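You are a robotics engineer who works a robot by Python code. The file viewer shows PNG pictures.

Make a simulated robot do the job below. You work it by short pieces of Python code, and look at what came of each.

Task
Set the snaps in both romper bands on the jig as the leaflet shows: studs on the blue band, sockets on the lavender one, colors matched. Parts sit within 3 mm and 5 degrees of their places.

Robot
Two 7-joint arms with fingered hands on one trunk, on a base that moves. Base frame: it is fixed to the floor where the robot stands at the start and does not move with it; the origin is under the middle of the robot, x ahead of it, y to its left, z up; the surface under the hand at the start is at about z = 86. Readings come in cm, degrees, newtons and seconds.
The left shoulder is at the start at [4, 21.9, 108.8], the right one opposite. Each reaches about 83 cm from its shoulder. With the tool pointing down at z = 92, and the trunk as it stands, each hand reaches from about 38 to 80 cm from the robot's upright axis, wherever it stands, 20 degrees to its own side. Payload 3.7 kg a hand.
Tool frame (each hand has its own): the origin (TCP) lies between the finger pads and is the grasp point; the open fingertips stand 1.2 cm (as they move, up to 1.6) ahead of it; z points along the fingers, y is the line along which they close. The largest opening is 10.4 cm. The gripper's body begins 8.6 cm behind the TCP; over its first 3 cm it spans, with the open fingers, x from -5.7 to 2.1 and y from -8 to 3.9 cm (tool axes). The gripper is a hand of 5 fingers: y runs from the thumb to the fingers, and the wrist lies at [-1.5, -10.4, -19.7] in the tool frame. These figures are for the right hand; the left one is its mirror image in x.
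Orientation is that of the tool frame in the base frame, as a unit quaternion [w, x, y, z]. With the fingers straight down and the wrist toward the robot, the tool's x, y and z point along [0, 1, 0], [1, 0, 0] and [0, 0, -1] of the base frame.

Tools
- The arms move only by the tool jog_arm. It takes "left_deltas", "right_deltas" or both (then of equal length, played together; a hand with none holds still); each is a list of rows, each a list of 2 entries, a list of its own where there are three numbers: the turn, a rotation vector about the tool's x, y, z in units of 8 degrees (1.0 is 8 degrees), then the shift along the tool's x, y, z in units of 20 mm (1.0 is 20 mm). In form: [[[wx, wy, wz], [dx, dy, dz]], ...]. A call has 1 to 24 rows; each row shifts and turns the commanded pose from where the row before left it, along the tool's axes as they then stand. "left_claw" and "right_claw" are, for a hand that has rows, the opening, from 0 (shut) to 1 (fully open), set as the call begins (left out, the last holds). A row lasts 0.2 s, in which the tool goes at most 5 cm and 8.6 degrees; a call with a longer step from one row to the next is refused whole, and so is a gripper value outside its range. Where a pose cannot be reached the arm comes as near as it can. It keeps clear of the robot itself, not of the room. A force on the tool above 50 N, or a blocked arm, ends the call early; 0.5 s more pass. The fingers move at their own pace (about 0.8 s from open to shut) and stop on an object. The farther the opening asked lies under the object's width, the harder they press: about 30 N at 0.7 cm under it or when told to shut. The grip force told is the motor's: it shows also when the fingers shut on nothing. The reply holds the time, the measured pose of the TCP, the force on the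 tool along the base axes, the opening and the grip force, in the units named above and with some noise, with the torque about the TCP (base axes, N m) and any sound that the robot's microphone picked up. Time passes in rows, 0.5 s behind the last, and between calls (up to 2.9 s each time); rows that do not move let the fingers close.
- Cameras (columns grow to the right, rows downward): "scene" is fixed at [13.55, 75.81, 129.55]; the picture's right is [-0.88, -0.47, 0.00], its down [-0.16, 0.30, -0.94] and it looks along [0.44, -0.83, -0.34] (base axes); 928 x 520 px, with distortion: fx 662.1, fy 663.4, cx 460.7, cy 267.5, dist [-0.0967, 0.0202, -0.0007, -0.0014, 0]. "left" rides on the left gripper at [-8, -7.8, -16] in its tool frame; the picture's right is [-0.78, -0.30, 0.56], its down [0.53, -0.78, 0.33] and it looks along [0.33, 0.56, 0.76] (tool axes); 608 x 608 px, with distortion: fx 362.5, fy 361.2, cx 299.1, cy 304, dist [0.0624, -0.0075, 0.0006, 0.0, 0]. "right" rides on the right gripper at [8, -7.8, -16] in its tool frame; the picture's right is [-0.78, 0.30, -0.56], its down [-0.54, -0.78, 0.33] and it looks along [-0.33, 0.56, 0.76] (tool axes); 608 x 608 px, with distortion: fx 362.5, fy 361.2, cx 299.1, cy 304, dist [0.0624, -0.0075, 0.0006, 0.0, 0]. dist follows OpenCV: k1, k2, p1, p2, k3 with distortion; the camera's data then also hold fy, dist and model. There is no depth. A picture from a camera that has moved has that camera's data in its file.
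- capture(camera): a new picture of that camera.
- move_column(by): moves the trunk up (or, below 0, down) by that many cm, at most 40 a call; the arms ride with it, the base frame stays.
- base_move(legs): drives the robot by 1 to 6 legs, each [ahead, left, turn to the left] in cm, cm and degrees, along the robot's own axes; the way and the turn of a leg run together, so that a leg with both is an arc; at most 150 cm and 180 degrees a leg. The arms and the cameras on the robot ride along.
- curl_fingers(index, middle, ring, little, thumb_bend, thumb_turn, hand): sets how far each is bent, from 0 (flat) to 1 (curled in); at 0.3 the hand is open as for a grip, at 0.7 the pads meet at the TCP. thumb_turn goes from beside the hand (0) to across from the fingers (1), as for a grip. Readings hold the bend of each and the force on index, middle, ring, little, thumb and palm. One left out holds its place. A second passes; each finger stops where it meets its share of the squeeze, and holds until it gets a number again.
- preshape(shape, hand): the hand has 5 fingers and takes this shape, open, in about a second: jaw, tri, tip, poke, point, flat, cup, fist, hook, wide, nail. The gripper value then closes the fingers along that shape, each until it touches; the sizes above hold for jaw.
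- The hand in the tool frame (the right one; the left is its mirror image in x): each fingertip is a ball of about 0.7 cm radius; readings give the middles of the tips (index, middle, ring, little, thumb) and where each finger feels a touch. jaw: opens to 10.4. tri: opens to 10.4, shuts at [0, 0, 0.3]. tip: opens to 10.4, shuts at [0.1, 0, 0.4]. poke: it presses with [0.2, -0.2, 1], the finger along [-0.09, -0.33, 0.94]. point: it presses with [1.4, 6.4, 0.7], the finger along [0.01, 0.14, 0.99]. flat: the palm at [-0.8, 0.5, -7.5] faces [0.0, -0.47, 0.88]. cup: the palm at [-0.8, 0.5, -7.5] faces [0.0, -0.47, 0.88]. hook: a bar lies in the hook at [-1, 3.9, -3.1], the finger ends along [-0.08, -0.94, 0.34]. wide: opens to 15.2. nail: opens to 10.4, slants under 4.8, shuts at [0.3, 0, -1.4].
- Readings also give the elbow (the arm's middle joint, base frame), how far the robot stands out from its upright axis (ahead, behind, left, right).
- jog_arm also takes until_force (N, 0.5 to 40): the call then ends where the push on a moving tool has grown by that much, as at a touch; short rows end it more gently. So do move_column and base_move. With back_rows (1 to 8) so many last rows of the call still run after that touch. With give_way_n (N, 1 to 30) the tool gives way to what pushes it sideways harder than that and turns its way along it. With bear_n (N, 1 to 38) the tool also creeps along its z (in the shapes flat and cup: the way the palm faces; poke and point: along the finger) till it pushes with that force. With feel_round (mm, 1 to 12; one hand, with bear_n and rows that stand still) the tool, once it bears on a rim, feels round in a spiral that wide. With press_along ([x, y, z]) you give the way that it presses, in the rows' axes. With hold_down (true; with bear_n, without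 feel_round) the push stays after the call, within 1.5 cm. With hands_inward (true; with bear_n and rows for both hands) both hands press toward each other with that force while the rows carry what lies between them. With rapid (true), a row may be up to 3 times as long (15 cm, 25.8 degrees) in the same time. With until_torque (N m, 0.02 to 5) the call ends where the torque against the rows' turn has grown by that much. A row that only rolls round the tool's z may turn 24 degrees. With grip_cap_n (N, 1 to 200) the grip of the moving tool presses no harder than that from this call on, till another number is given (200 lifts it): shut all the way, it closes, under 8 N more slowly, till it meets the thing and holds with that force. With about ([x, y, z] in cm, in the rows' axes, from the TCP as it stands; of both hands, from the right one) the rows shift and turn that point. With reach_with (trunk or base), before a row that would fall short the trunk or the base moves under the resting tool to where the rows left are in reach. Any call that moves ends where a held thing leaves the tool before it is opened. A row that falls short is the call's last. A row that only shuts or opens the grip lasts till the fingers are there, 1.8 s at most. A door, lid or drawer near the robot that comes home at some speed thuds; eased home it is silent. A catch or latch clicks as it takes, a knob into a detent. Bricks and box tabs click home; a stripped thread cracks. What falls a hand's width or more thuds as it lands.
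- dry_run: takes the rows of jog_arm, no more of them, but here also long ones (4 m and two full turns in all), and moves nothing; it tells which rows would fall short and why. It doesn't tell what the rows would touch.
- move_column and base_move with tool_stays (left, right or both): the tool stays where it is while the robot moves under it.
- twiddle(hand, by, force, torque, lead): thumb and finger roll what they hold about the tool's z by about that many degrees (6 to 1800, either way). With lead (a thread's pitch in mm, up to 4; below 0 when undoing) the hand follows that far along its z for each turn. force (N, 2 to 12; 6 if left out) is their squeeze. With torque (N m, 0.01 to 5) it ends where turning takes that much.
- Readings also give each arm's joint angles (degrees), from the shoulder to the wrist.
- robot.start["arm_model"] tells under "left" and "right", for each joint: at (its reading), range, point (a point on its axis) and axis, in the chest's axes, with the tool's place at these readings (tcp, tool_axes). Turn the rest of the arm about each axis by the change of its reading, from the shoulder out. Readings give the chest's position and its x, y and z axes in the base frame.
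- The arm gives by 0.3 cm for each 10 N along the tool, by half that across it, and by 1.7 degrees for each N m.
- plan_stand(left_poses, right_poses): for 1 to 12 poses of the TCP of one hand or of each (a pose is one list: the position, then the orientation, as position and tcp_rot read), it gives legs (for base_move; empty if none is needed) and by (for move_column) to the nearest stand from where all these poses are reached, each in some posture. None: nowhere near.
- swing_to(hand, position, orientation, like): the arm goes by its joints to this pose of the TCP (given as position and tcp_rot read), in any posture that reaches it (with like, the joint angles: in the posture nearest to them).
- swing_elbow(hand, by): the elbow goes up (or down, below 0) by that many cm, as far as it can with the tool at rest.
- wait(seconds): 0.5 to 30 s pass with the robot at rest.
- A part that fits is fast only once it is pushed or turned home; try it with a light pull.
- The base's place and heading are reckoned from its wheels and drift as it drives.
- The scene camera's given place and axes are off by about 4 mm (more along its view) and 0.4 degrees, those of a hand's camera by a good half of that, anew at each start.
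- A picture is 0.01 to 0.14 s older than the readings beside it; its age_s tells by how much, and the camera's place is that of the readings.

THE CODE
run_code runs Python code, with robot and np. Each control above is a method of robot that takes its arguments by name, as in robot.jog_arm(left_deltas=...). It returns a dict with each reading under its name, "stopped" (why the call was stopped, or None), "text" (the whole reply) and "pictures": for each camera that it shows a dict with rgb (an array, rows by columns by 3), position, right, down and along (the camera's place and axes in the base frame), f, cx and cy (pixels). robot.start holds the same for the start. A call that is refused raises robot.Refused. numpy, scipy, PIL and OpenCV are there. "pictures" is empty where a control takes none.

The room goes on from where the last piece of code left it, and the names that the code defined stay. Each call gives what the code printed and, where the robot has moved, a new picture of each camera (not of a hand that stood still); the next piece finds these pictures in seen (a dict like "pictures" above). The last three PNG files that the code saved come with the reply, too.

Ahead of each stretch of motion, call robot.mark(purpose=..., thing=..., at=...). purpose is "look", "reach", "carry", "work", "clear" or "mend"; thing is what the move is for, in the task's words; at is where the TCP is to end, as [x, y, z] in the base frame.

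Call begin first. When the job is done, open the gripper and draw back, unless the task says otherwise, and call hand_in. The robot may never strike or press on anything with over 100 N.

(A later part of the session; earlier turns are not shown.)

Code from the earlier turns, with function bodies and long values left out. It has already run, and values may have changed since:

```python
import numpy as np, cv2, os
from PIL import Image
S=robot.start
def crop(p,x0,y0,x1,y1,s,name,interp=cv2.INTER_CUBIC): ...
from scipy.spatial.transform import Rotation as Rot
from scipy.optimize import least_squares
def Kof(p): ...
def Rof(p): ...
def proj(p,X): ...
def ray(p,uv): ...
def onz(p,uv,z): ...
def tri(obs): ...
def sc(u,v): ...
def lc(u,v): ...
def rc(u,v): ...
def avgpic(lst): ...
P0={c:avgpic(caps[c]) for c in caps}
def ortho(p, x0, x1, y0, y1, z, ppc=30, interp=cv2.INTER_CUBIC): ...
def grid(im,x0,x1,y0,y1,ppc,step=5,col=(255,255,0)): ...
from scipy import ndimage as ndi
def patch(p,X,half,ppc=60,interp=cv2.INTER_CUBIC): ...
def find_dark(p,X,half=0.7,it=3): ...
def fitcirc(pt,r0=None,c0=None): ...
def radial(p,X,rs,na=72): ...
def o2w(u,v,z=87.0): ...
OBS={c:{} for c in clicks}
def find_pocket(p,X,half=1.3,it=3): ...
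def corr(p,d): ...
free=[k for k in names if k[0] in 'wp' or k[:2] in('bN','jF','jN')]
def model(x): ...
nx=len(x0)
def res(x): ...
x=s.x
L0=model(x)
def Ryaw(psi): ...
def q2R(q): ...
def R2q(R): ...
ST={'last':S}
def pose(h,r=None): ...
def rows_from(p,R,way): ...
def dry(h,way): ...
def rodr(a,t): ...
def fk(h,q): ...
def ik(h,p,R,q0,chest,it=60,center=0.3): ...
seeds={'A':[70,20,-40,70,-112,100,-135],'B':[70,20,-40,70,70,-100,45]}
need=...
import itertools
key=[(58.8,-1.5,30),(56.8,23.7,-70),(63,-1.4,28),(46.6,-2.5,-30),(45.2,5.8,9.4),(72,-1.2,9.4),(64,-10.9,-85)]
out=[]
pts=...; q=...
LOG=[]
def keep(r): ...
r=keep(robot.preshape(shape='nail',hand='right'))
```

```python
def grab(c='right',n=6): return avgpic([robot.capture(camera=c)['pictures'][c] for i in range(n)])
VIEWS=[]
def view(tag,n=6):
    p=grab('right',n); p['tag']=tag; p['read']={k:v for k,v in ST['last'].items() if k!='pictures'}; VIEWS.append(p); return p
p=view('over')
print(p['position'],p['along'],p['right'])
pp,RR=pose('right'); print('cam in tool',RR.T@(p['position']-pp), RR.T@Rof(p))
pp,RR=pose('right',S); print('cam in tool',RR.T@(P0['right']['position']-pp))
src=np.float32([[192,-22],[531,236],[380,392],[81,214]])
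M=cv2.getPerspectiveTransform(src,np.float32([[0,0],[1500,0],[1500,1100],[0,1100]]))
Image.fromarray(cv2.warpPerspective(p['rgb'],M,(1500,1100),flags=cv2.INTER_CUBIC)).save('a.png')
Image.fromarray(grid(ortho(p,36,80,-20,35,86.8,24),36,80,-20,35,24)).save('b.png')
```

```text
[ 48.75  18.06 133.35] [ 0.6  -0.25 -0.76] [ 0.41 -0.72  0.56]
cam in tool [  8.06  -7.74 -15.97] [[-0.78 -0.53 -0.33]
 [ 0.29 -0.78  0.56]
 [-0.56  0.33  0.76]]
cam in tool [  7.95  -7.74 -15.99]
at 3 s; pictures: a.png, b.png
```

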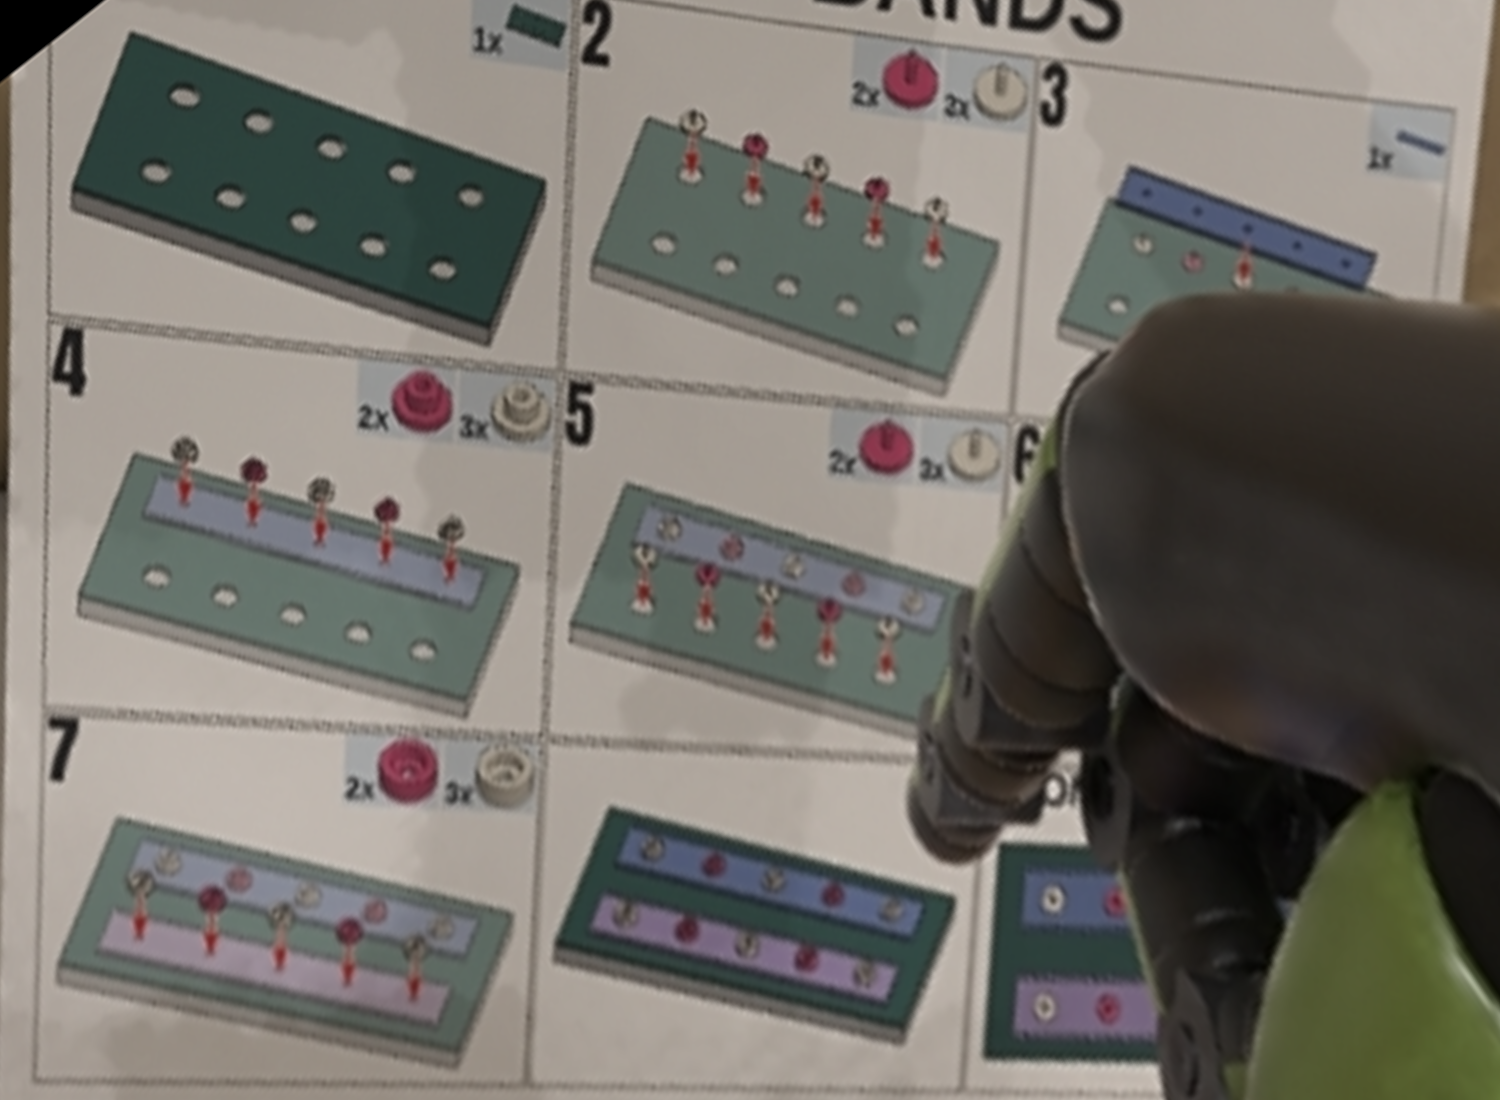

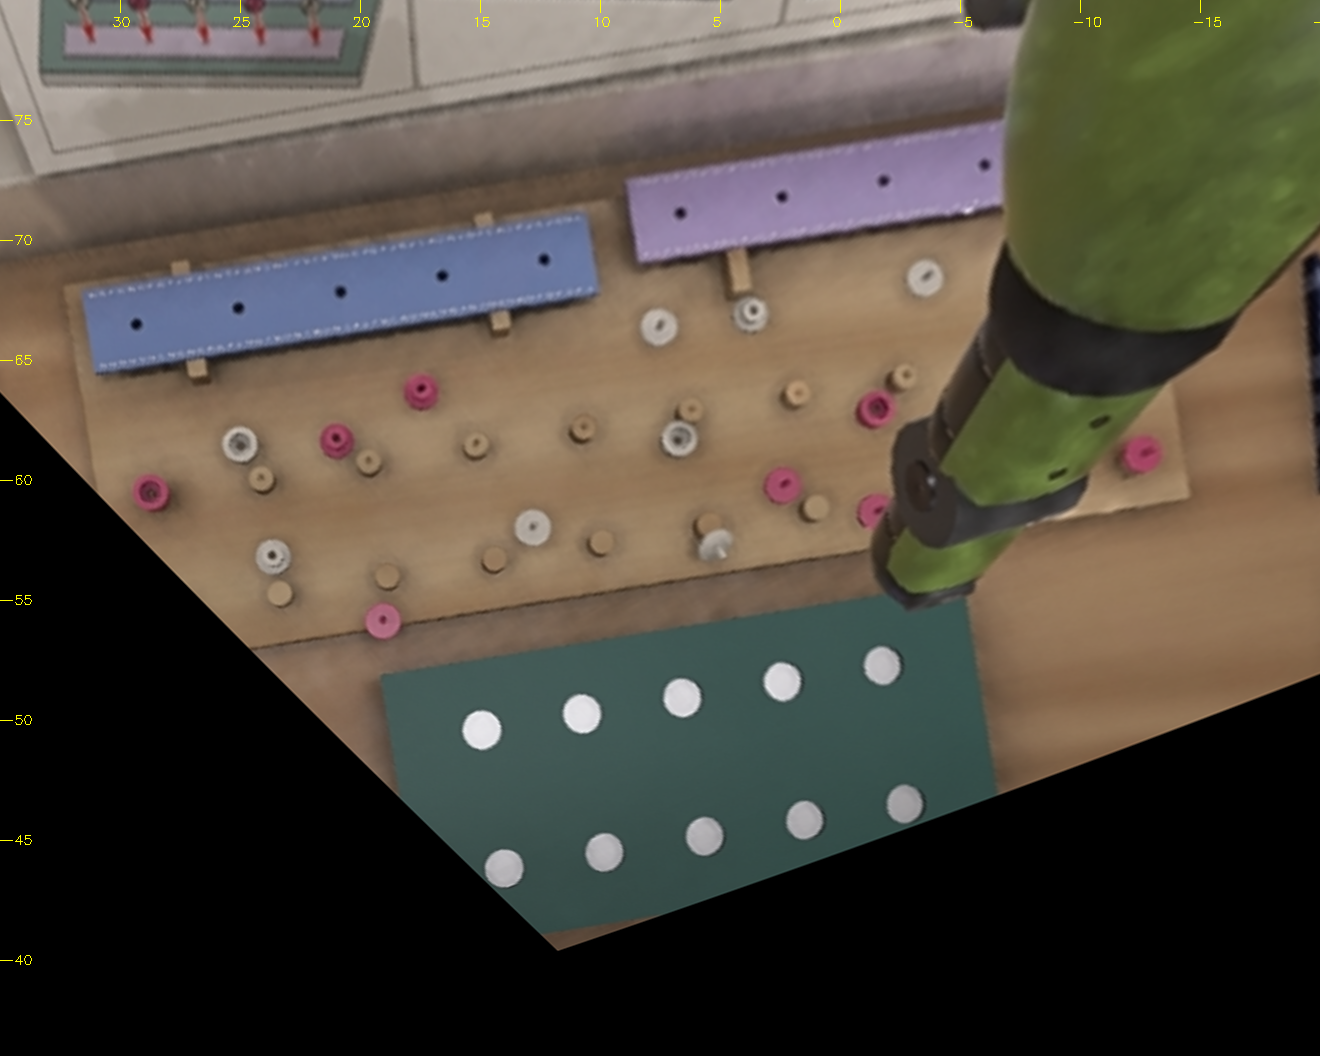

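```python
from scipy.spatial.transform import Slerp
def camdata(): 
    return robot.capture(camera='right')['pictures']['right']
# nominal mount from the two still views
ms=[(pose('right',S),P0['right']),(pose('right'),VIEWS[0])]
MT=np.array([8.0,-7.78,-16.0])
MR=Rot.from_matrix([RR.T@Rof(p) for (pp,RR),p in ms]).mean().as_matrix()
print(np.round(MR,4).tolist(), VIEWS[0]['along'].tolist(), VIEWS[0]['position'].tolist())
def toolof(p):
    R=Rof(p)@MR.T; return p['position']-R@MT,R
def yawof(R): return np.degrees(np.arctan2(R[1,1],R[0,1]))
def tiltof(R): return np.degrees(R[:2,2])
def path(p,R,way,vmax=3.5,wmax=7.5,nmin=2,ease=True):
    # way: list of (pos,R); resampled with soft start and stop
    Ps=[p]+[np.array(a,float) for a,b in way]; Rs=[R]+[b for a,b in way]
    c=[max(np.linalg.norm(Ps[i+1]-Ps[i])/vmax,np.degrees(Rot.from_matrix(Rs[i].T@Rs[i+1]).magnitude())/wmax,1e-6) for i in range(len(way))]
    s=np.r_[0,np.cumsum(c)]; T=s[-1]
    n=max(nmin,int(np.ceil(T+(1.2 if ease else 0))))
    w=np.ones(n)
    if ease and n>2: w[0]=0.5; w[-1]=0.3
    elif ease and n==2: w[-1]=0.6
    t=np.clip(np.cumsum(w)/w.sum()*T,0,T)
    sl=Slerp(s,Rot.from_matrix(Rs)); Ps=np.array(Ps)
    return [(np.array([np.interp(a,s,Ps[:,k]) for k in range(3)]),sl(a).as_matrix()) for a in t]
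def show(r):
    print('t',r['t'],'pos',r['right_position'],'F',r['right_wrist_force'],'M',r['right_moment'],'open',r['right_opening'],'grip',r['right_finger_force'],'ff',r['right_finger forces'],'tips',r['right_fingertips'][0],r['right_fingertips'][4],'q',r['right_joint angles'],'stopped',r['stopped'])
    known=set(S.keys())
    for k,v in r.items():
        if k not in known and not k.startswith('left'): print('   ',k,':',v)
def cur(): return toolof(camdata())
def go(way,claw=None,vmax=3.5,wmax=7.5,nmin=2,still=0,check=True,ease=True,**kw):
    p,R=cur(); rows=rows_from(p,R,path(p,R,way,vmax,wmax,nmin,ease))+[[[0,0,0],[0,0,0]]]*still
    if check:
        t=robot.dry_run(right_deltas=rows)['text']
        if 'every row is in reach' not in t: raise RuntimeError(t)
    if claw is not None: kw['right_claw']=claw
    r=keep(robot.jog_arm(right_deltas=rows,**kw)); show(r); return r
robot.mark(purpose='reach',thing='white snap cap',at=[58.0,12.8,92])
r=go([([57.9,12.2,103],Ryaw(17))],claw=2.5/10.4)
p=view('mid'); pp,RR=toolof(p); print(pp,yawof(RR),tiltof(RR))
```

```text
[[-0.7761, -0.5347, -0.3342], [0.2961, -0.777, 0.5555], [-0.5567, 0.3322, 0.7614]] [0.5986, -0.2471, -0.762] [48.75, 18.06, 133.35]
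t 5.4 pos [57.81, 12.02, 103.31] F [0.4, 0.6, 0.2] M [0.0, 0.0, 0.0] open 2.44 grip 0.1 ff [0.0, 0.0, 0.0, 0.1, 0.0, 0.1] tips [0.29, 2.02, -1.3] [0.21, -1.97, -1.55] q [91.4, 35.3, -65.3, 96.4, -114.8, 91.1, -133.0] stopped None
    right joints allow a turn about the tool's z of : [120.0, -30.0]
[ 57.94  12.   103.21] 17.125655353430297 [ 0.02 -0.08]
at 5 s; pictures: scene, right
```

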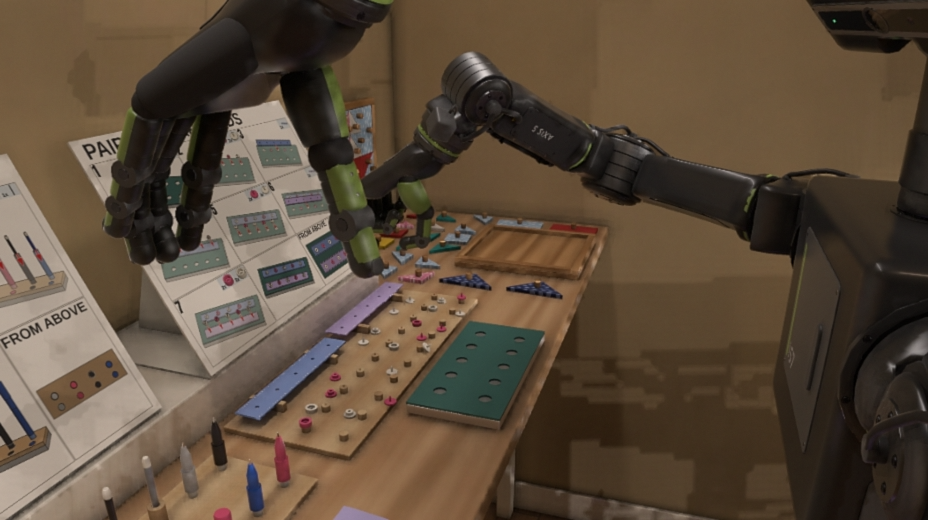

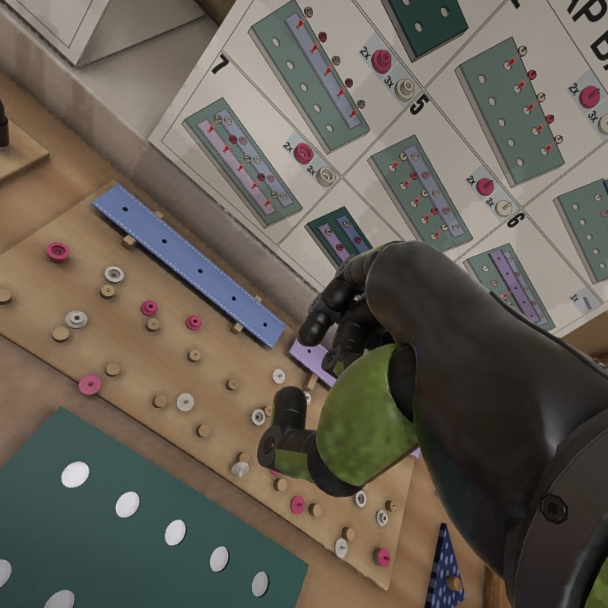

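```python
def zoom(p,cx,cy,half,s,marks=(),circ=(),gamma=1.0):
    x0=int(round(cx-half)); y0=int(round(cy-half)); n=2*half
    M=np.array([[s,0,-(x0-.5)*s-.5],[0,s,-(y0-.5)*s-.5]],float)
    im=cv2.warpAffine(p['rgb'],M,(int(n*s),int(n*s)),flags=cv2.INTER_CUBIC)
    if gamma!=1: im=(255*(im/255.)**gamma).astype(np.uint8)
    f=lambda uv: (np.atleast_2d(uv)@M[:,:2].T+M[:,2])
    for X in marks:
        u=f(proj(p,X))[0]; cv2.drawMarker(im,(int(round(u[0])),int(round(u[1]))),(255,255,0),cv2.MARKER_CROSS,9,1)
    for c in circ:
        X,rad=c[0],c[1]; an=np.linspace(0,2*np.pi,60)
        if len(c)>2 and c[2]=='ball':
            d=X-p['position']; d=d/np.linalg.norm(d); a=np.cross(d,[0,0,1]); a/=np.linalg.norm(a); b=np.cross(d,a)
        else: a,b=np.array([1.,0,0]),np.array([0,1.,0])
        u=f(proj(p,X+rad*(np.outer(np.cos(an),a)+np.outer(np.sin(an),b))))
        for k in range(0,59,2): cv2.line(im,tuple(np.round(u[k]*16).astype(int)),tuple(np.round(u[k+1]*16).astype(int)),(0,255,255),1,cv2.LINE_AA,4)
    return im
def save(im,n='a.png'): Image.fromarray(np.clip(im,0,255).astype(np.uint8)).save(n)
tips=np.array(ST['last']['right_fingertips']); W=[pp+RR@tips[i] for i in (0,4)]
save(zoom(p,310,370,100,5,W,[(w,0.7,'ball') for w in W],gamma=0.6))
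ps=corr(grab('scene',6),x[nx:nx+6])
save(zoom(ps,410,210,60,8,W,[(w,0.7,'ball') for w in W],gamma=0.6),'b.png')
print(tips)
```

```text
[[ 0.29  2.02 -1.3 ]
 [-0.84 -0.43 -4.68]
 [-2.56 -0.73 -5.44]
 [-3.65 -0.78 -6.07]
 [ 0.21 -1.97 -1.55]]
at 5 s; pictures: a.png, b.png
```

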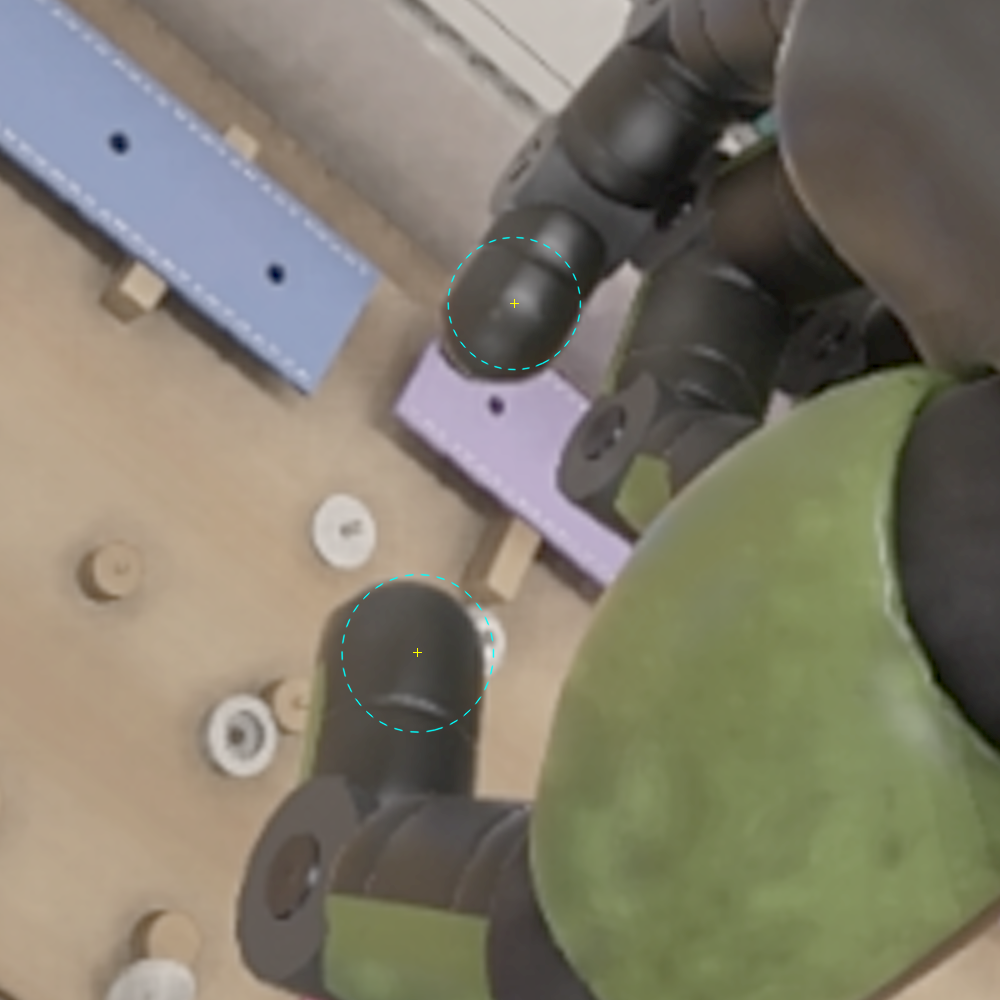

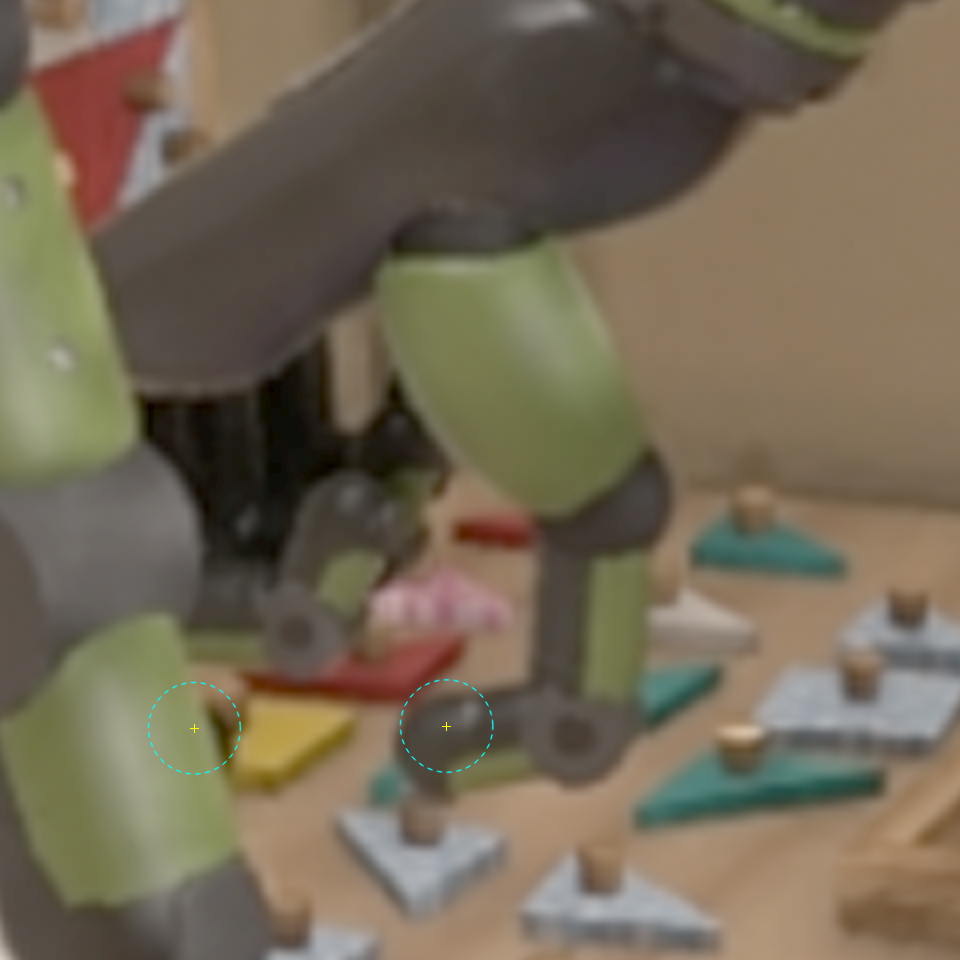

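```python
def ringcol(p,X,r0,r1):
    an,im,ok=radial(p,X,np.linspace(r0,r1,3),24)
    return im.mean(1),ok.all()
def detect(p,L,keys=None):
    o={}
    for k in (keys or L):
        X=L[k]
        if (X-p['position'])@p['along']<5: continue
        if k[0] in 'bl' and k[1].isdigit():
            Y=find_dark(p,X,0.6)
            if Y is None or np.linalg.norm(Y-X)>0.5: continue
            c,ok=ringcol(p,Y,0.4,0.6)
            if ok and (c[:,2]>c[:,1]+15).all() and c[:,2].min()>0.8*np.median(c[:,2]): o[k]=proj(p,Y)[0]
        elif k[0] in 'FN':
            r=find_pocket(p,X,1.25)
            if r is None or np.linalg.norm(r[0]-X)>0.5 or not 0.65<r[1]<0.9: continue
            c,ok=ringcol(p,r[0],1.0,1.15)
            if ok and (c[:,1]>c[:,0]+8).all(): o[k]=proj(p,r[0])[0]
    return o
LM=[k for k in L0 if k not in free]
for v in VIEWS:
    v['obs']=detect(v,L0,LM); print(v['tag'],{k:np.round(proj(v,L0[k])[0]-uv,1).tolist() for k,uv in v['obs'].items()})
def he(p,d):
    # correction given in the tool frame: shift d[:3] (cm), turn d[3:] (deg)
    t,R=toolof(p); q=dict(p); Rc=R@Rot.from_rotvec(np.radians(d[3:])).as_matrix()@MR
    q['position']=t+R@(MT+d[:3]); q['right'],q['down'],q['along']=Rc.T; return q
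def mapof(m):
    L={}; pitch,zb,zj,gap,dj=m[:5]
    for nm,o in (('b',5),('l',8)):
        cx,cy,a=m[o:o+3]; u=np.array([np.sin(a),-np.cos(a)])
        for i in range(5): L[nm+str(i)]=np.r_[np.array([cx,cy])+(i-2)*pitch*u,zb]
    cx,cy,a=m[11:14]; u=np.array([np.sin(a),-np.cos(a)]); v=np.array([np.cos(a),np.sin(a)])
    for i in range(5):
        L['F%d'%i]=np.r_[np.array([cx,cy])+(i-2)*pitch*u+gap/2*v,zj-dj]
        L['N%d'%i]=np.r_[np.array([cx,cy])+(i-2)*pitch*u-gap/2*v,zj-dj]
    return L
CAL={'m':np.r_[x[[0,1,2,3,6]],x[7:16]],'he':np.zeros(6),'sc':x[nx:nx+6].copy()}
def bundle(views,sp=0.02,sr=0.03,verbose=True):
    nv=len(views); z0=np.r_[CAL['m'],CAL['he'],CAL['sc'],np.zeros(6*nv)]
    def f(z):
        L=mapof(z[:14]); out=[]
        for i,v in enumerate(views):
            d=z[26+6*i:32+6*i]; q=corr(he(v,z[14:20]),d); ks=list(v['obs'])
            if ks: out+=list(((proj(q,[L[k] for k in ks])-np.array([v['obs'][k] for k in ks]))/0.2).ravel())
            out+=list(d/np.r_[[sp]*3,[sr]*3])
        q=corr(P0['scene'],z[20:26]); ks=[k for k in OBS['scene'] if k in L]
        out+=list(((proj(q,[L[k] for k in ks])-np.array([OBS['scene'][k] for k in ks]))/0.25).ravel())
        out+=list(z[14:20]/0.2)+list(z[20:26]/0.4)+[(z[4]-0.08)/0.02]
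        return np.array(out)
    s=least_squares(f,z0,loss='soft_l1',f_scale=2.0); z=s.x; sd=np.sqrt(np.diag(np.linalg.inv(s.jac.T@s.jac)))
    CAL.update(m=z[:14],he=z[14:20],sc=z[20:26]); 
    for i,v in enumerate(views): v['d']=z[26+6*i:32+6*i]
    if verbose:
        print('rms',np.sqrt(np.mean(s.fun**2))); print('map',np.round(z[:14],3).tolist(),'\n sd',np.round(sd[:14],3).tolist()); print('he',np.round(z[14:20],3).tolist(),np.round(sd[14:20],3).tolist()); print('scene',z[20:26])
        for v in views: print(v['tag'],len(v['obs']),np.round(v['d'],3).tolist())
    return mapof(z[:14])
L=bundle(VIEWS)
```

```text
over {'b0': [-1.4, 0.1], 'b1': [-1.1, -0.1], 'b2': [-0.9, -0.3], 'b3': [-0.6, -0.5], 'b4': [-0.5, -0.7], 'l0': [-0.2, -0.7], 'l1': [-0.0, -0.8], 'l2': [0.1, -1.0], 'l3': [0.3, -1.0], 'F0': [-0.4, 0.2], 'F1': [-0.1, 0.0], 'N1': [-0.0, 0.4], 'F2': [0.1, -0.2], 'N2': [0.3, 0.1], 'F3': [0.3, -0.3], 'N3': [0.5, -0.1], 'F4': [0.6, -0.4]}
mid {'b0': [-3.7, -1.8], 'b1': [-3.2, -1.8], 'b2': [-2.6, -1.9], 'b3': [-2.3, -1.9], 'b4': [-2.0, -2.2], 'F0': [-3.4, -1.3], 'F1': [-2.7, -1.4], 'F2': [-2.2, -1.6], 'F3': [-1.8, -1.7]}
rms 0.39671569273834517
map [4.186, 88.159, 87.532, 5.779, 0.08, 67.572, 20.531, 0.162, 72.205, -1.539, 0.162, 48.332, 5.98, 0.162] 
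 sd [0.012, 0.219, 0.22, 0.018, 0.02, 0.198, 0.19, 0.003, 0.211, 0.216, 0.004, 0.196, 0.183, 0.003]
he [0.044, 0.141, -0.073, -0.095, -0.353, -0.136] [0.169, 0.186, 0.187, 0.12, 0.12, 0.18]
scene [ 0.74 -0.1  -0.3   0.3   0.02  0.06]
over 17 [0.003, -0.019, 0.005, -0.038, -0.004, 0.001]
mid 9 [-0.004, 0.02, -0.005, 0.029, 0.005, 0.002]
at 5 s; pictures: none, as the robot has not moved
```

```python
def cal(v): return corr(he(v,CAL['he']),v.get('d',np.zeros(6)))
v=VIEWS[1]; q=cal(v); ps['position'],ps['right'],ps['down'],ps['along']=[corr(P0['scene'],CAL['sc'])[k] for k in ('position','right','down','along')]
pp,RR=toolof(v)
def unz(u,v_,cx,cy,half,s): return np.array([round(cx-half)+(u+.5)/s-.5,round(cy-half)+(v_+.5)/s-.5])
def onx(p,uv,xt,pp,RR):
    o=RR.T@(p['position']-pp); d=RR.T@ray(p,uv)[0]; return o+d*(xt-o[0])/d[0]
X,e=tri([(q,unz(293,877,310,370,100,5)),(ps,unz(578,738,410,210,60,8))]); print('thumb knuckle face',RR.T@(X-pp),e)
X,e=tri([(q,unz(400,655,310,370,100,5)),(ps,unz(438,745,410,210,60,8))]); print('thumb tip',RR.T@(X-pp),e)
for xt in (0.9,1.1,1.3): print('index dip face',onx(q,unz(520,165,310,370,100,5),xt,pp,RR))
print('index tip',onx(q,unz(508,315,310,370,100,5),0.3,pp,RR))
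print('thumb tip',onx(q,unz(402,660,310,370,100,5),0.3,pp,RR))
save(grid(ortho(q,50,76,-16,32,86.6,30),50,76,-16,32,30,2),'a.png')
crop(ps,285,340,435,445,9,'b.png'); crop(ps,355,285,485,385,10,'c.png')
```

```text
thumb knuckle face [ 0.76 -4.1  -1.86] [array([-0. ,  0.1]), array([-0., -0.])]
thumb tip [ 0.25 -1.8  -1.45] [array([ 0.1, -0.2]), array([0.1, 0. ])]
index dip face [ 0.9   3.57 -1.69]
index dip face [ 1.1   3.26 -2.09]
index dip face [ 1.3   2.94 -2.49]
index tip [ 0.3   2.05 -1.41]
thumb tip [ 0.3  -1.9  -1.61]
at 5 s; pictures: a.png, b.png, c.png
```

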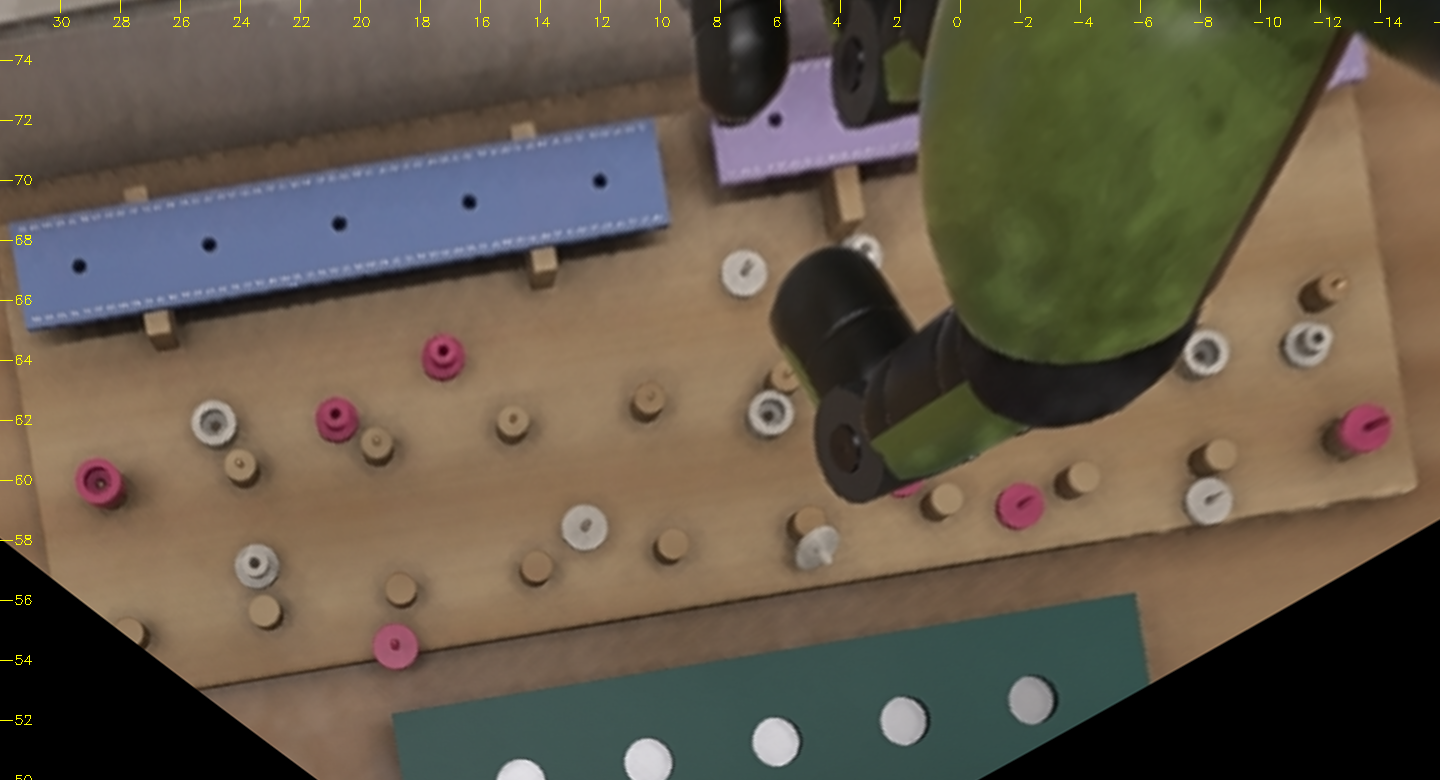

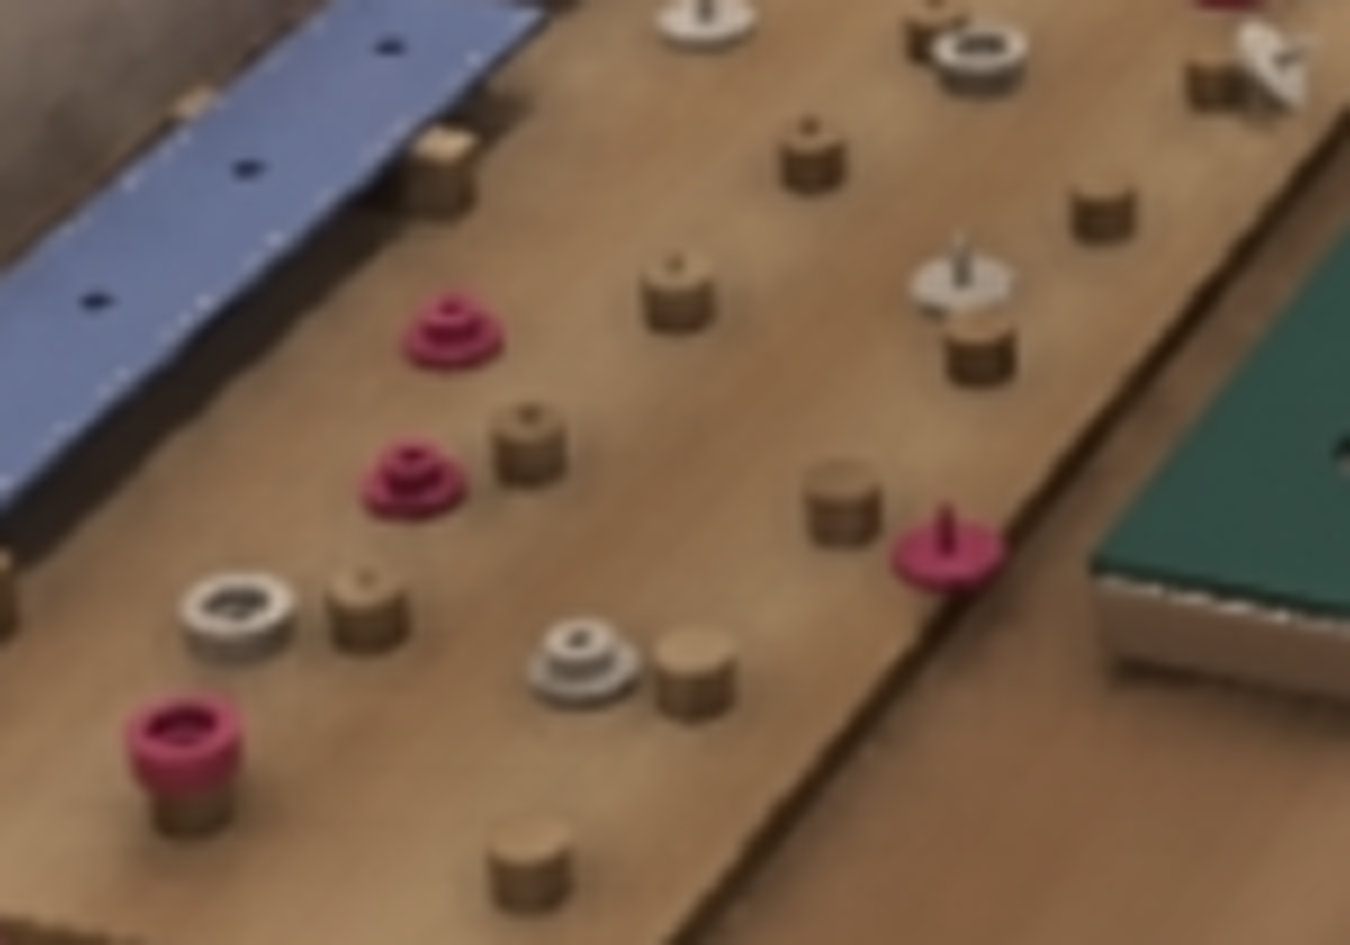

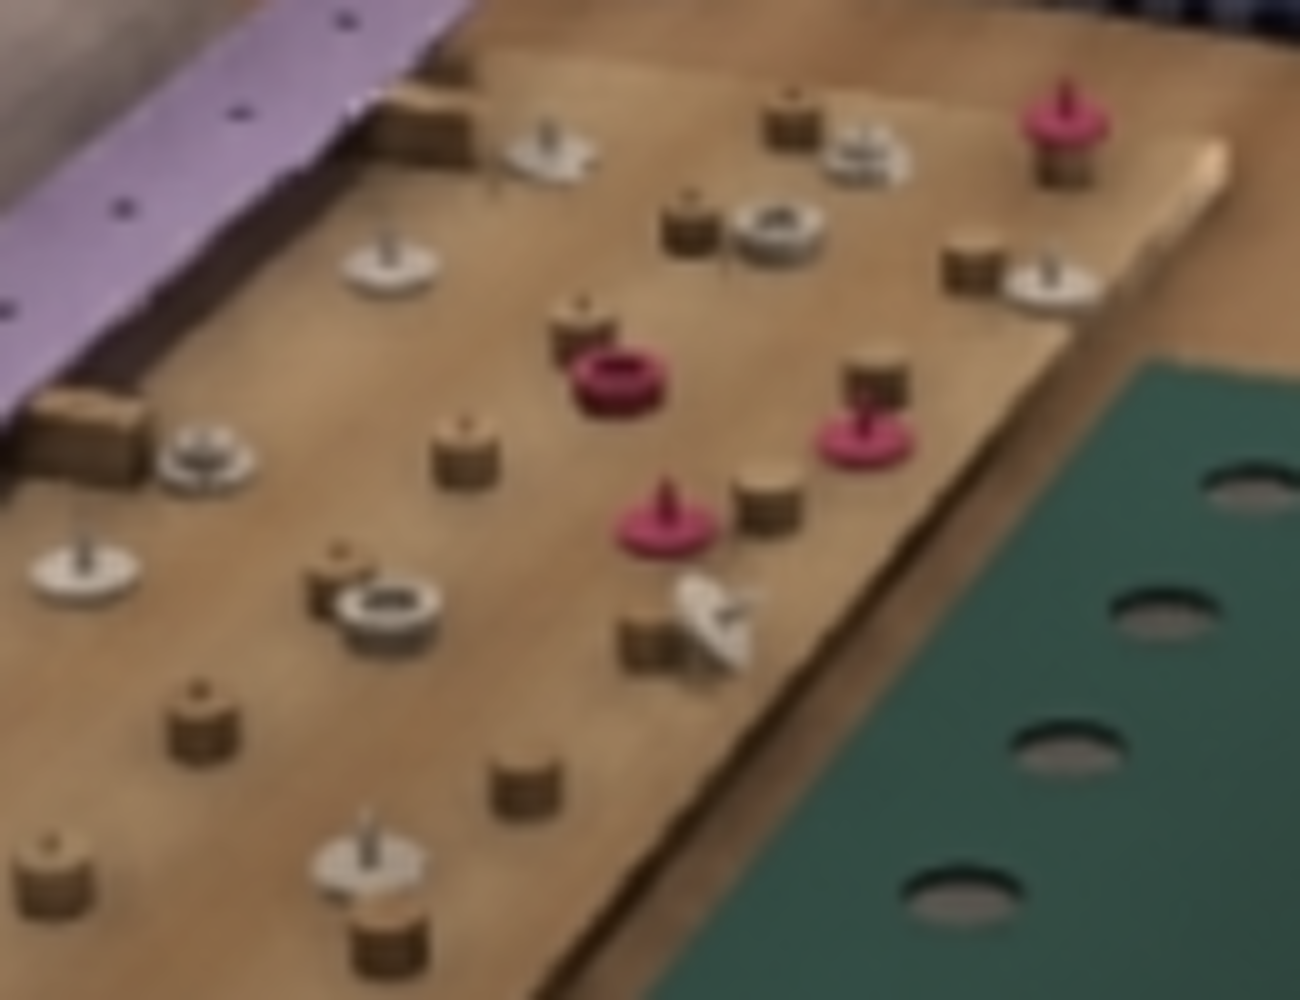

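```python
def feat(im,col):
    im=im.astype(np.float32)+2
    if col=='w': return im[...,2]-0.6*im[...,0]
    if col=='p': return im[...,0]-1.25*im[...,1]
def find_disc(p,X,col,r0=0.75,fix=False,it=3,na=72,dr=0.3,mask=None):
    X=np.array(X,float); rs=np.arange(r0-dr,r0+dr+0.001,0.01)
    for k in range(it):
        an,im,ok=radial(p,X,rs,na); g=feat(im,col); d=-ndi.gaussian_filter1d(g,2.5,axis=1,order=1,mode='nearest')
        i=d.argmax(1); st=d.max(1)
        out=im[np.arange(na),np.clip(i+15,0,len(rs)-1)].sum(1)
        good=ok&(i>2)&(i<len(rs)-3)&(st>0.35*np.percentile(st,75))&(out>130)
        if mask is not None: good&=mask(an)
        if good.sum()<10: return None
        pt=X[:2]+np.c_[np.cos(an),np.sin(an)][good]*rs[i[good]][:,None]
        c,sd=fitcirc(pt,r0 if fix else None,X[:2]); X[:2]=c[:2]
    return X,round(c[2],3),round(sd,3),int(good.sum())
ZB=86.55
g0=np.array([0.27,-0.3,0])
PARTS={'w0':(66.38,7.62),'w1':(68.52,-3.49),'w2':(68.7,-8.5),'w3':(58.03,12.83),'w4':(58.92,-7.67),'p0':(59.82,2.43),'p1':(58.78,-1.51),'p2':(54.03,19.08)}
for k,(a,b) in PARTS.items():
    print(k,[find_disc(cal(v),[a+.27,b-.3,ZB+.15],k[0]) for v in VIEWS])
X=find_disc(cal(VIEWS[1]),[58.3,12.55,ZB+.15],'w')[0]
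GP=np.array([0.27,0.02,-0.7])   # middle between the nails, underside, tool frame
def tcp_for(X,R,g=None): return np.array(X,float)-R@(GP if g is None else g)
R=Ryaw(10)
r=go([(tcp_for([X[0],X[1],ZB+2.0],R),R)],claw=2.3/10.4)
v=view('w3 above'); v['obs']=detect(cal(v),L,LM); L=bundle(VIEWS)
print(find_disc(cal(v),X,'w'),toolof(v)[0])
```

```text
w0 [(array([66.77,  7.26, 86.7 ]), np.float64(0.749), np.float64(0.019), 72), (array([66.84,  7.22, 86.7 ]), np.float64(0.75), np.float64(0.012), 72)]
w1 [(array([68.88, -3.93, 86.7 ]), np.float64(0.744), np.float64(0.023), 72), (array([68.69, -3.85, 86.7 ]), np.float64(0.771), np.float64(0.158), 65)]
w2 [None, (array([69.03, -8.93, 86.7 ]), np.float64(0.61), np.float64(0.146), 40)]
w3 [(array([58.33, 12.53, 86.7 ]), np.float64(0.746), np.float64(0.013), 72), (array([58.39, 12.52, 86.7 ]), np.float64(0.749), np.float64(0.008), 72)]
w4 [(array([58.96, -7.7 , 86.7 ]), np.float64(0.748), np.float64(0.1), 52), (array([59.26, -8.24, 86.7 ]), np.float64(0.762), np.float64(0.013), 70)]
p0 [(array([60.12,  2.08, 86.7 ]), np.float64(0.769), np.float64(0.033), 72), (array([60.27,  2.1 , 86.7 ]), np.float64(0.91), np.float64(0.08), 28)]
p1 [(array([59.07, -1.72, 86.7 ]), np.float64(0.666), np.float64(0.101), 71), (array([59.08, -1.93, 86.7 ]), np.float64(0.78), np.float64(0.03), 72)]
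p2 [(array([54.39, 18.79, 86.7 ]), np.float64(0.807), np.float64(0.021), 72), (array([54.41, 18.8 , 86.7 ]), np.float64(0.789), np.float64(0.018), 70)]
t 6.9 pos [58.2, 12.4, 87.75] F [0.1, -0.2, -0.3] M [0.02, -0.01, 0.01] open 2.3 grip 0.0 ff [0.0, 0.0, 0.0, 0.0, 0.1, 0.0] tips [0.32, 1.95, -1.26] [0.19, -1.92, -1.46] q [76.5, 37.0, -74.4, 101.6, -131.5, 80.7, -119.1] stopped None
    right joints allow a turn about the tool's z of : [130.0, -40.0]
rms 0.4772726578713916
map [4.212, 87.858, 87.256, 5.814, 0.08, 67.593, 20.654, 0.163, 72.262, -1.526, 0.163, 48.258, 5.996, 0.163] 
 sd [0.006, 0.193, 0.196, 0.013, 0.02, 0.182, 0.173, 0.003, 0.2, 0.184, 0.004, 0.188, 0.163, 0.003]
he [0.114, 0.225, -0.07, 0.101, -0.294, -0.196] [0.16, 0.179, 0.186, 0.07, 0.068, 0.184]
scene [ 0.47  0.3  -0.3   0.29  0.11  0.1 ]
over 17 [0.004, -0.021, 0.015, -0.052, -0.013, -0.001]
mid 9 [-0.019, 0.02, -0.036, 0.032, 0.037, -0.006]
w3 above 5 [0.013, 0.0, 0.014, 0.001, -0.014, 0.011]
(array([58.24, 12.61, 86.7 ]), np.float64(0.755), np.float64(0.023), 60) [58.21 12.37 87.73]
at 7 s; pictures: scene, right
```

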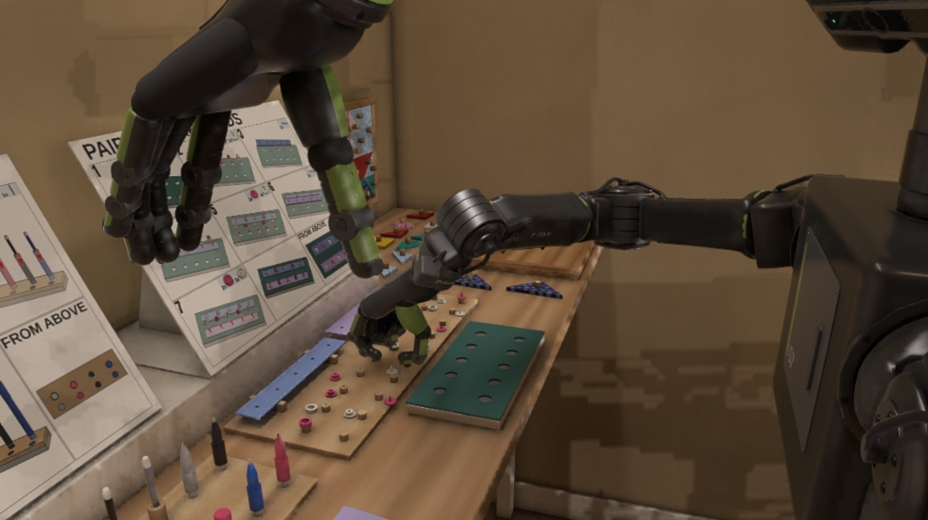

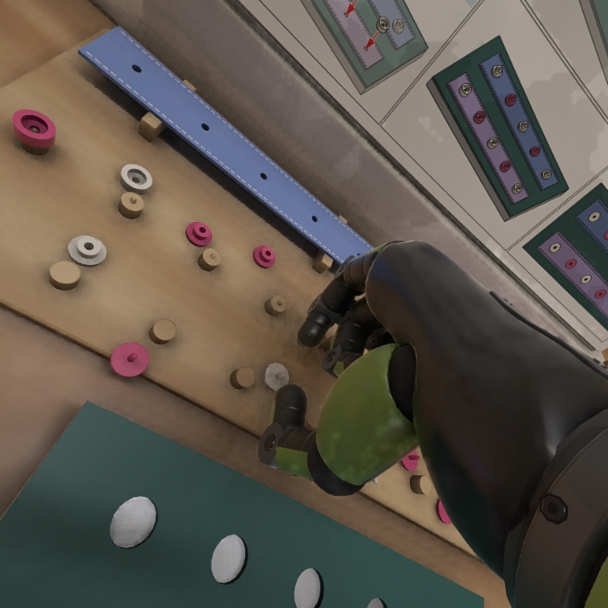

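```python
def scn(n=6): return corr(grab('scene',n),CAL['sc'])
ps=scn()
for k,Xa in (('w3',[58.3,12.55]),('p2',[54.35,18.8]),('w0',[66.8,7.25])):
    o=[]
    for vv in VIEWS+[ps]:
        q=cal(vv) if vv is not ps else ps
        r=find_disc(q,Xa+[86.4],k[0])
        if r and r[2]<0.06: o.append((q,proj(q,r[0])[0]))
    print(k,*tri(o))
q=cal(v); pp,RR=toolof(v); tips=np.array(ST['last']['right_fingertips']); W=[pp+RR@tips[i] for i in (0,4)]
save(zoom(q,290,370,100,5,W,[(w,0.7,'ball') for w in W],gamma=0.7))
save(zoom(ps,390,350,50,10,W,[(w,0.7,'ball') for w in W],gamma=0.7),'b.png')
save(zoom(q,130,240,130,4),'c.png')
```

```text
w3 [58.25 12.63 86.72] [array([0.1, 0. ]), array([-0.1,  0.2]), array([-0. , -0.4])]
p2 [54.32 18.9  86.62] [array([ 0. , -0.1]), array([-0.1,  0.1]), array([ 0.1, -0.1])]
w0 [66.62  7.41 86.82] [array([0., 0.]), array([-0., -0.])]
at 7 s; pictures: a.png, b.png, c.png
```

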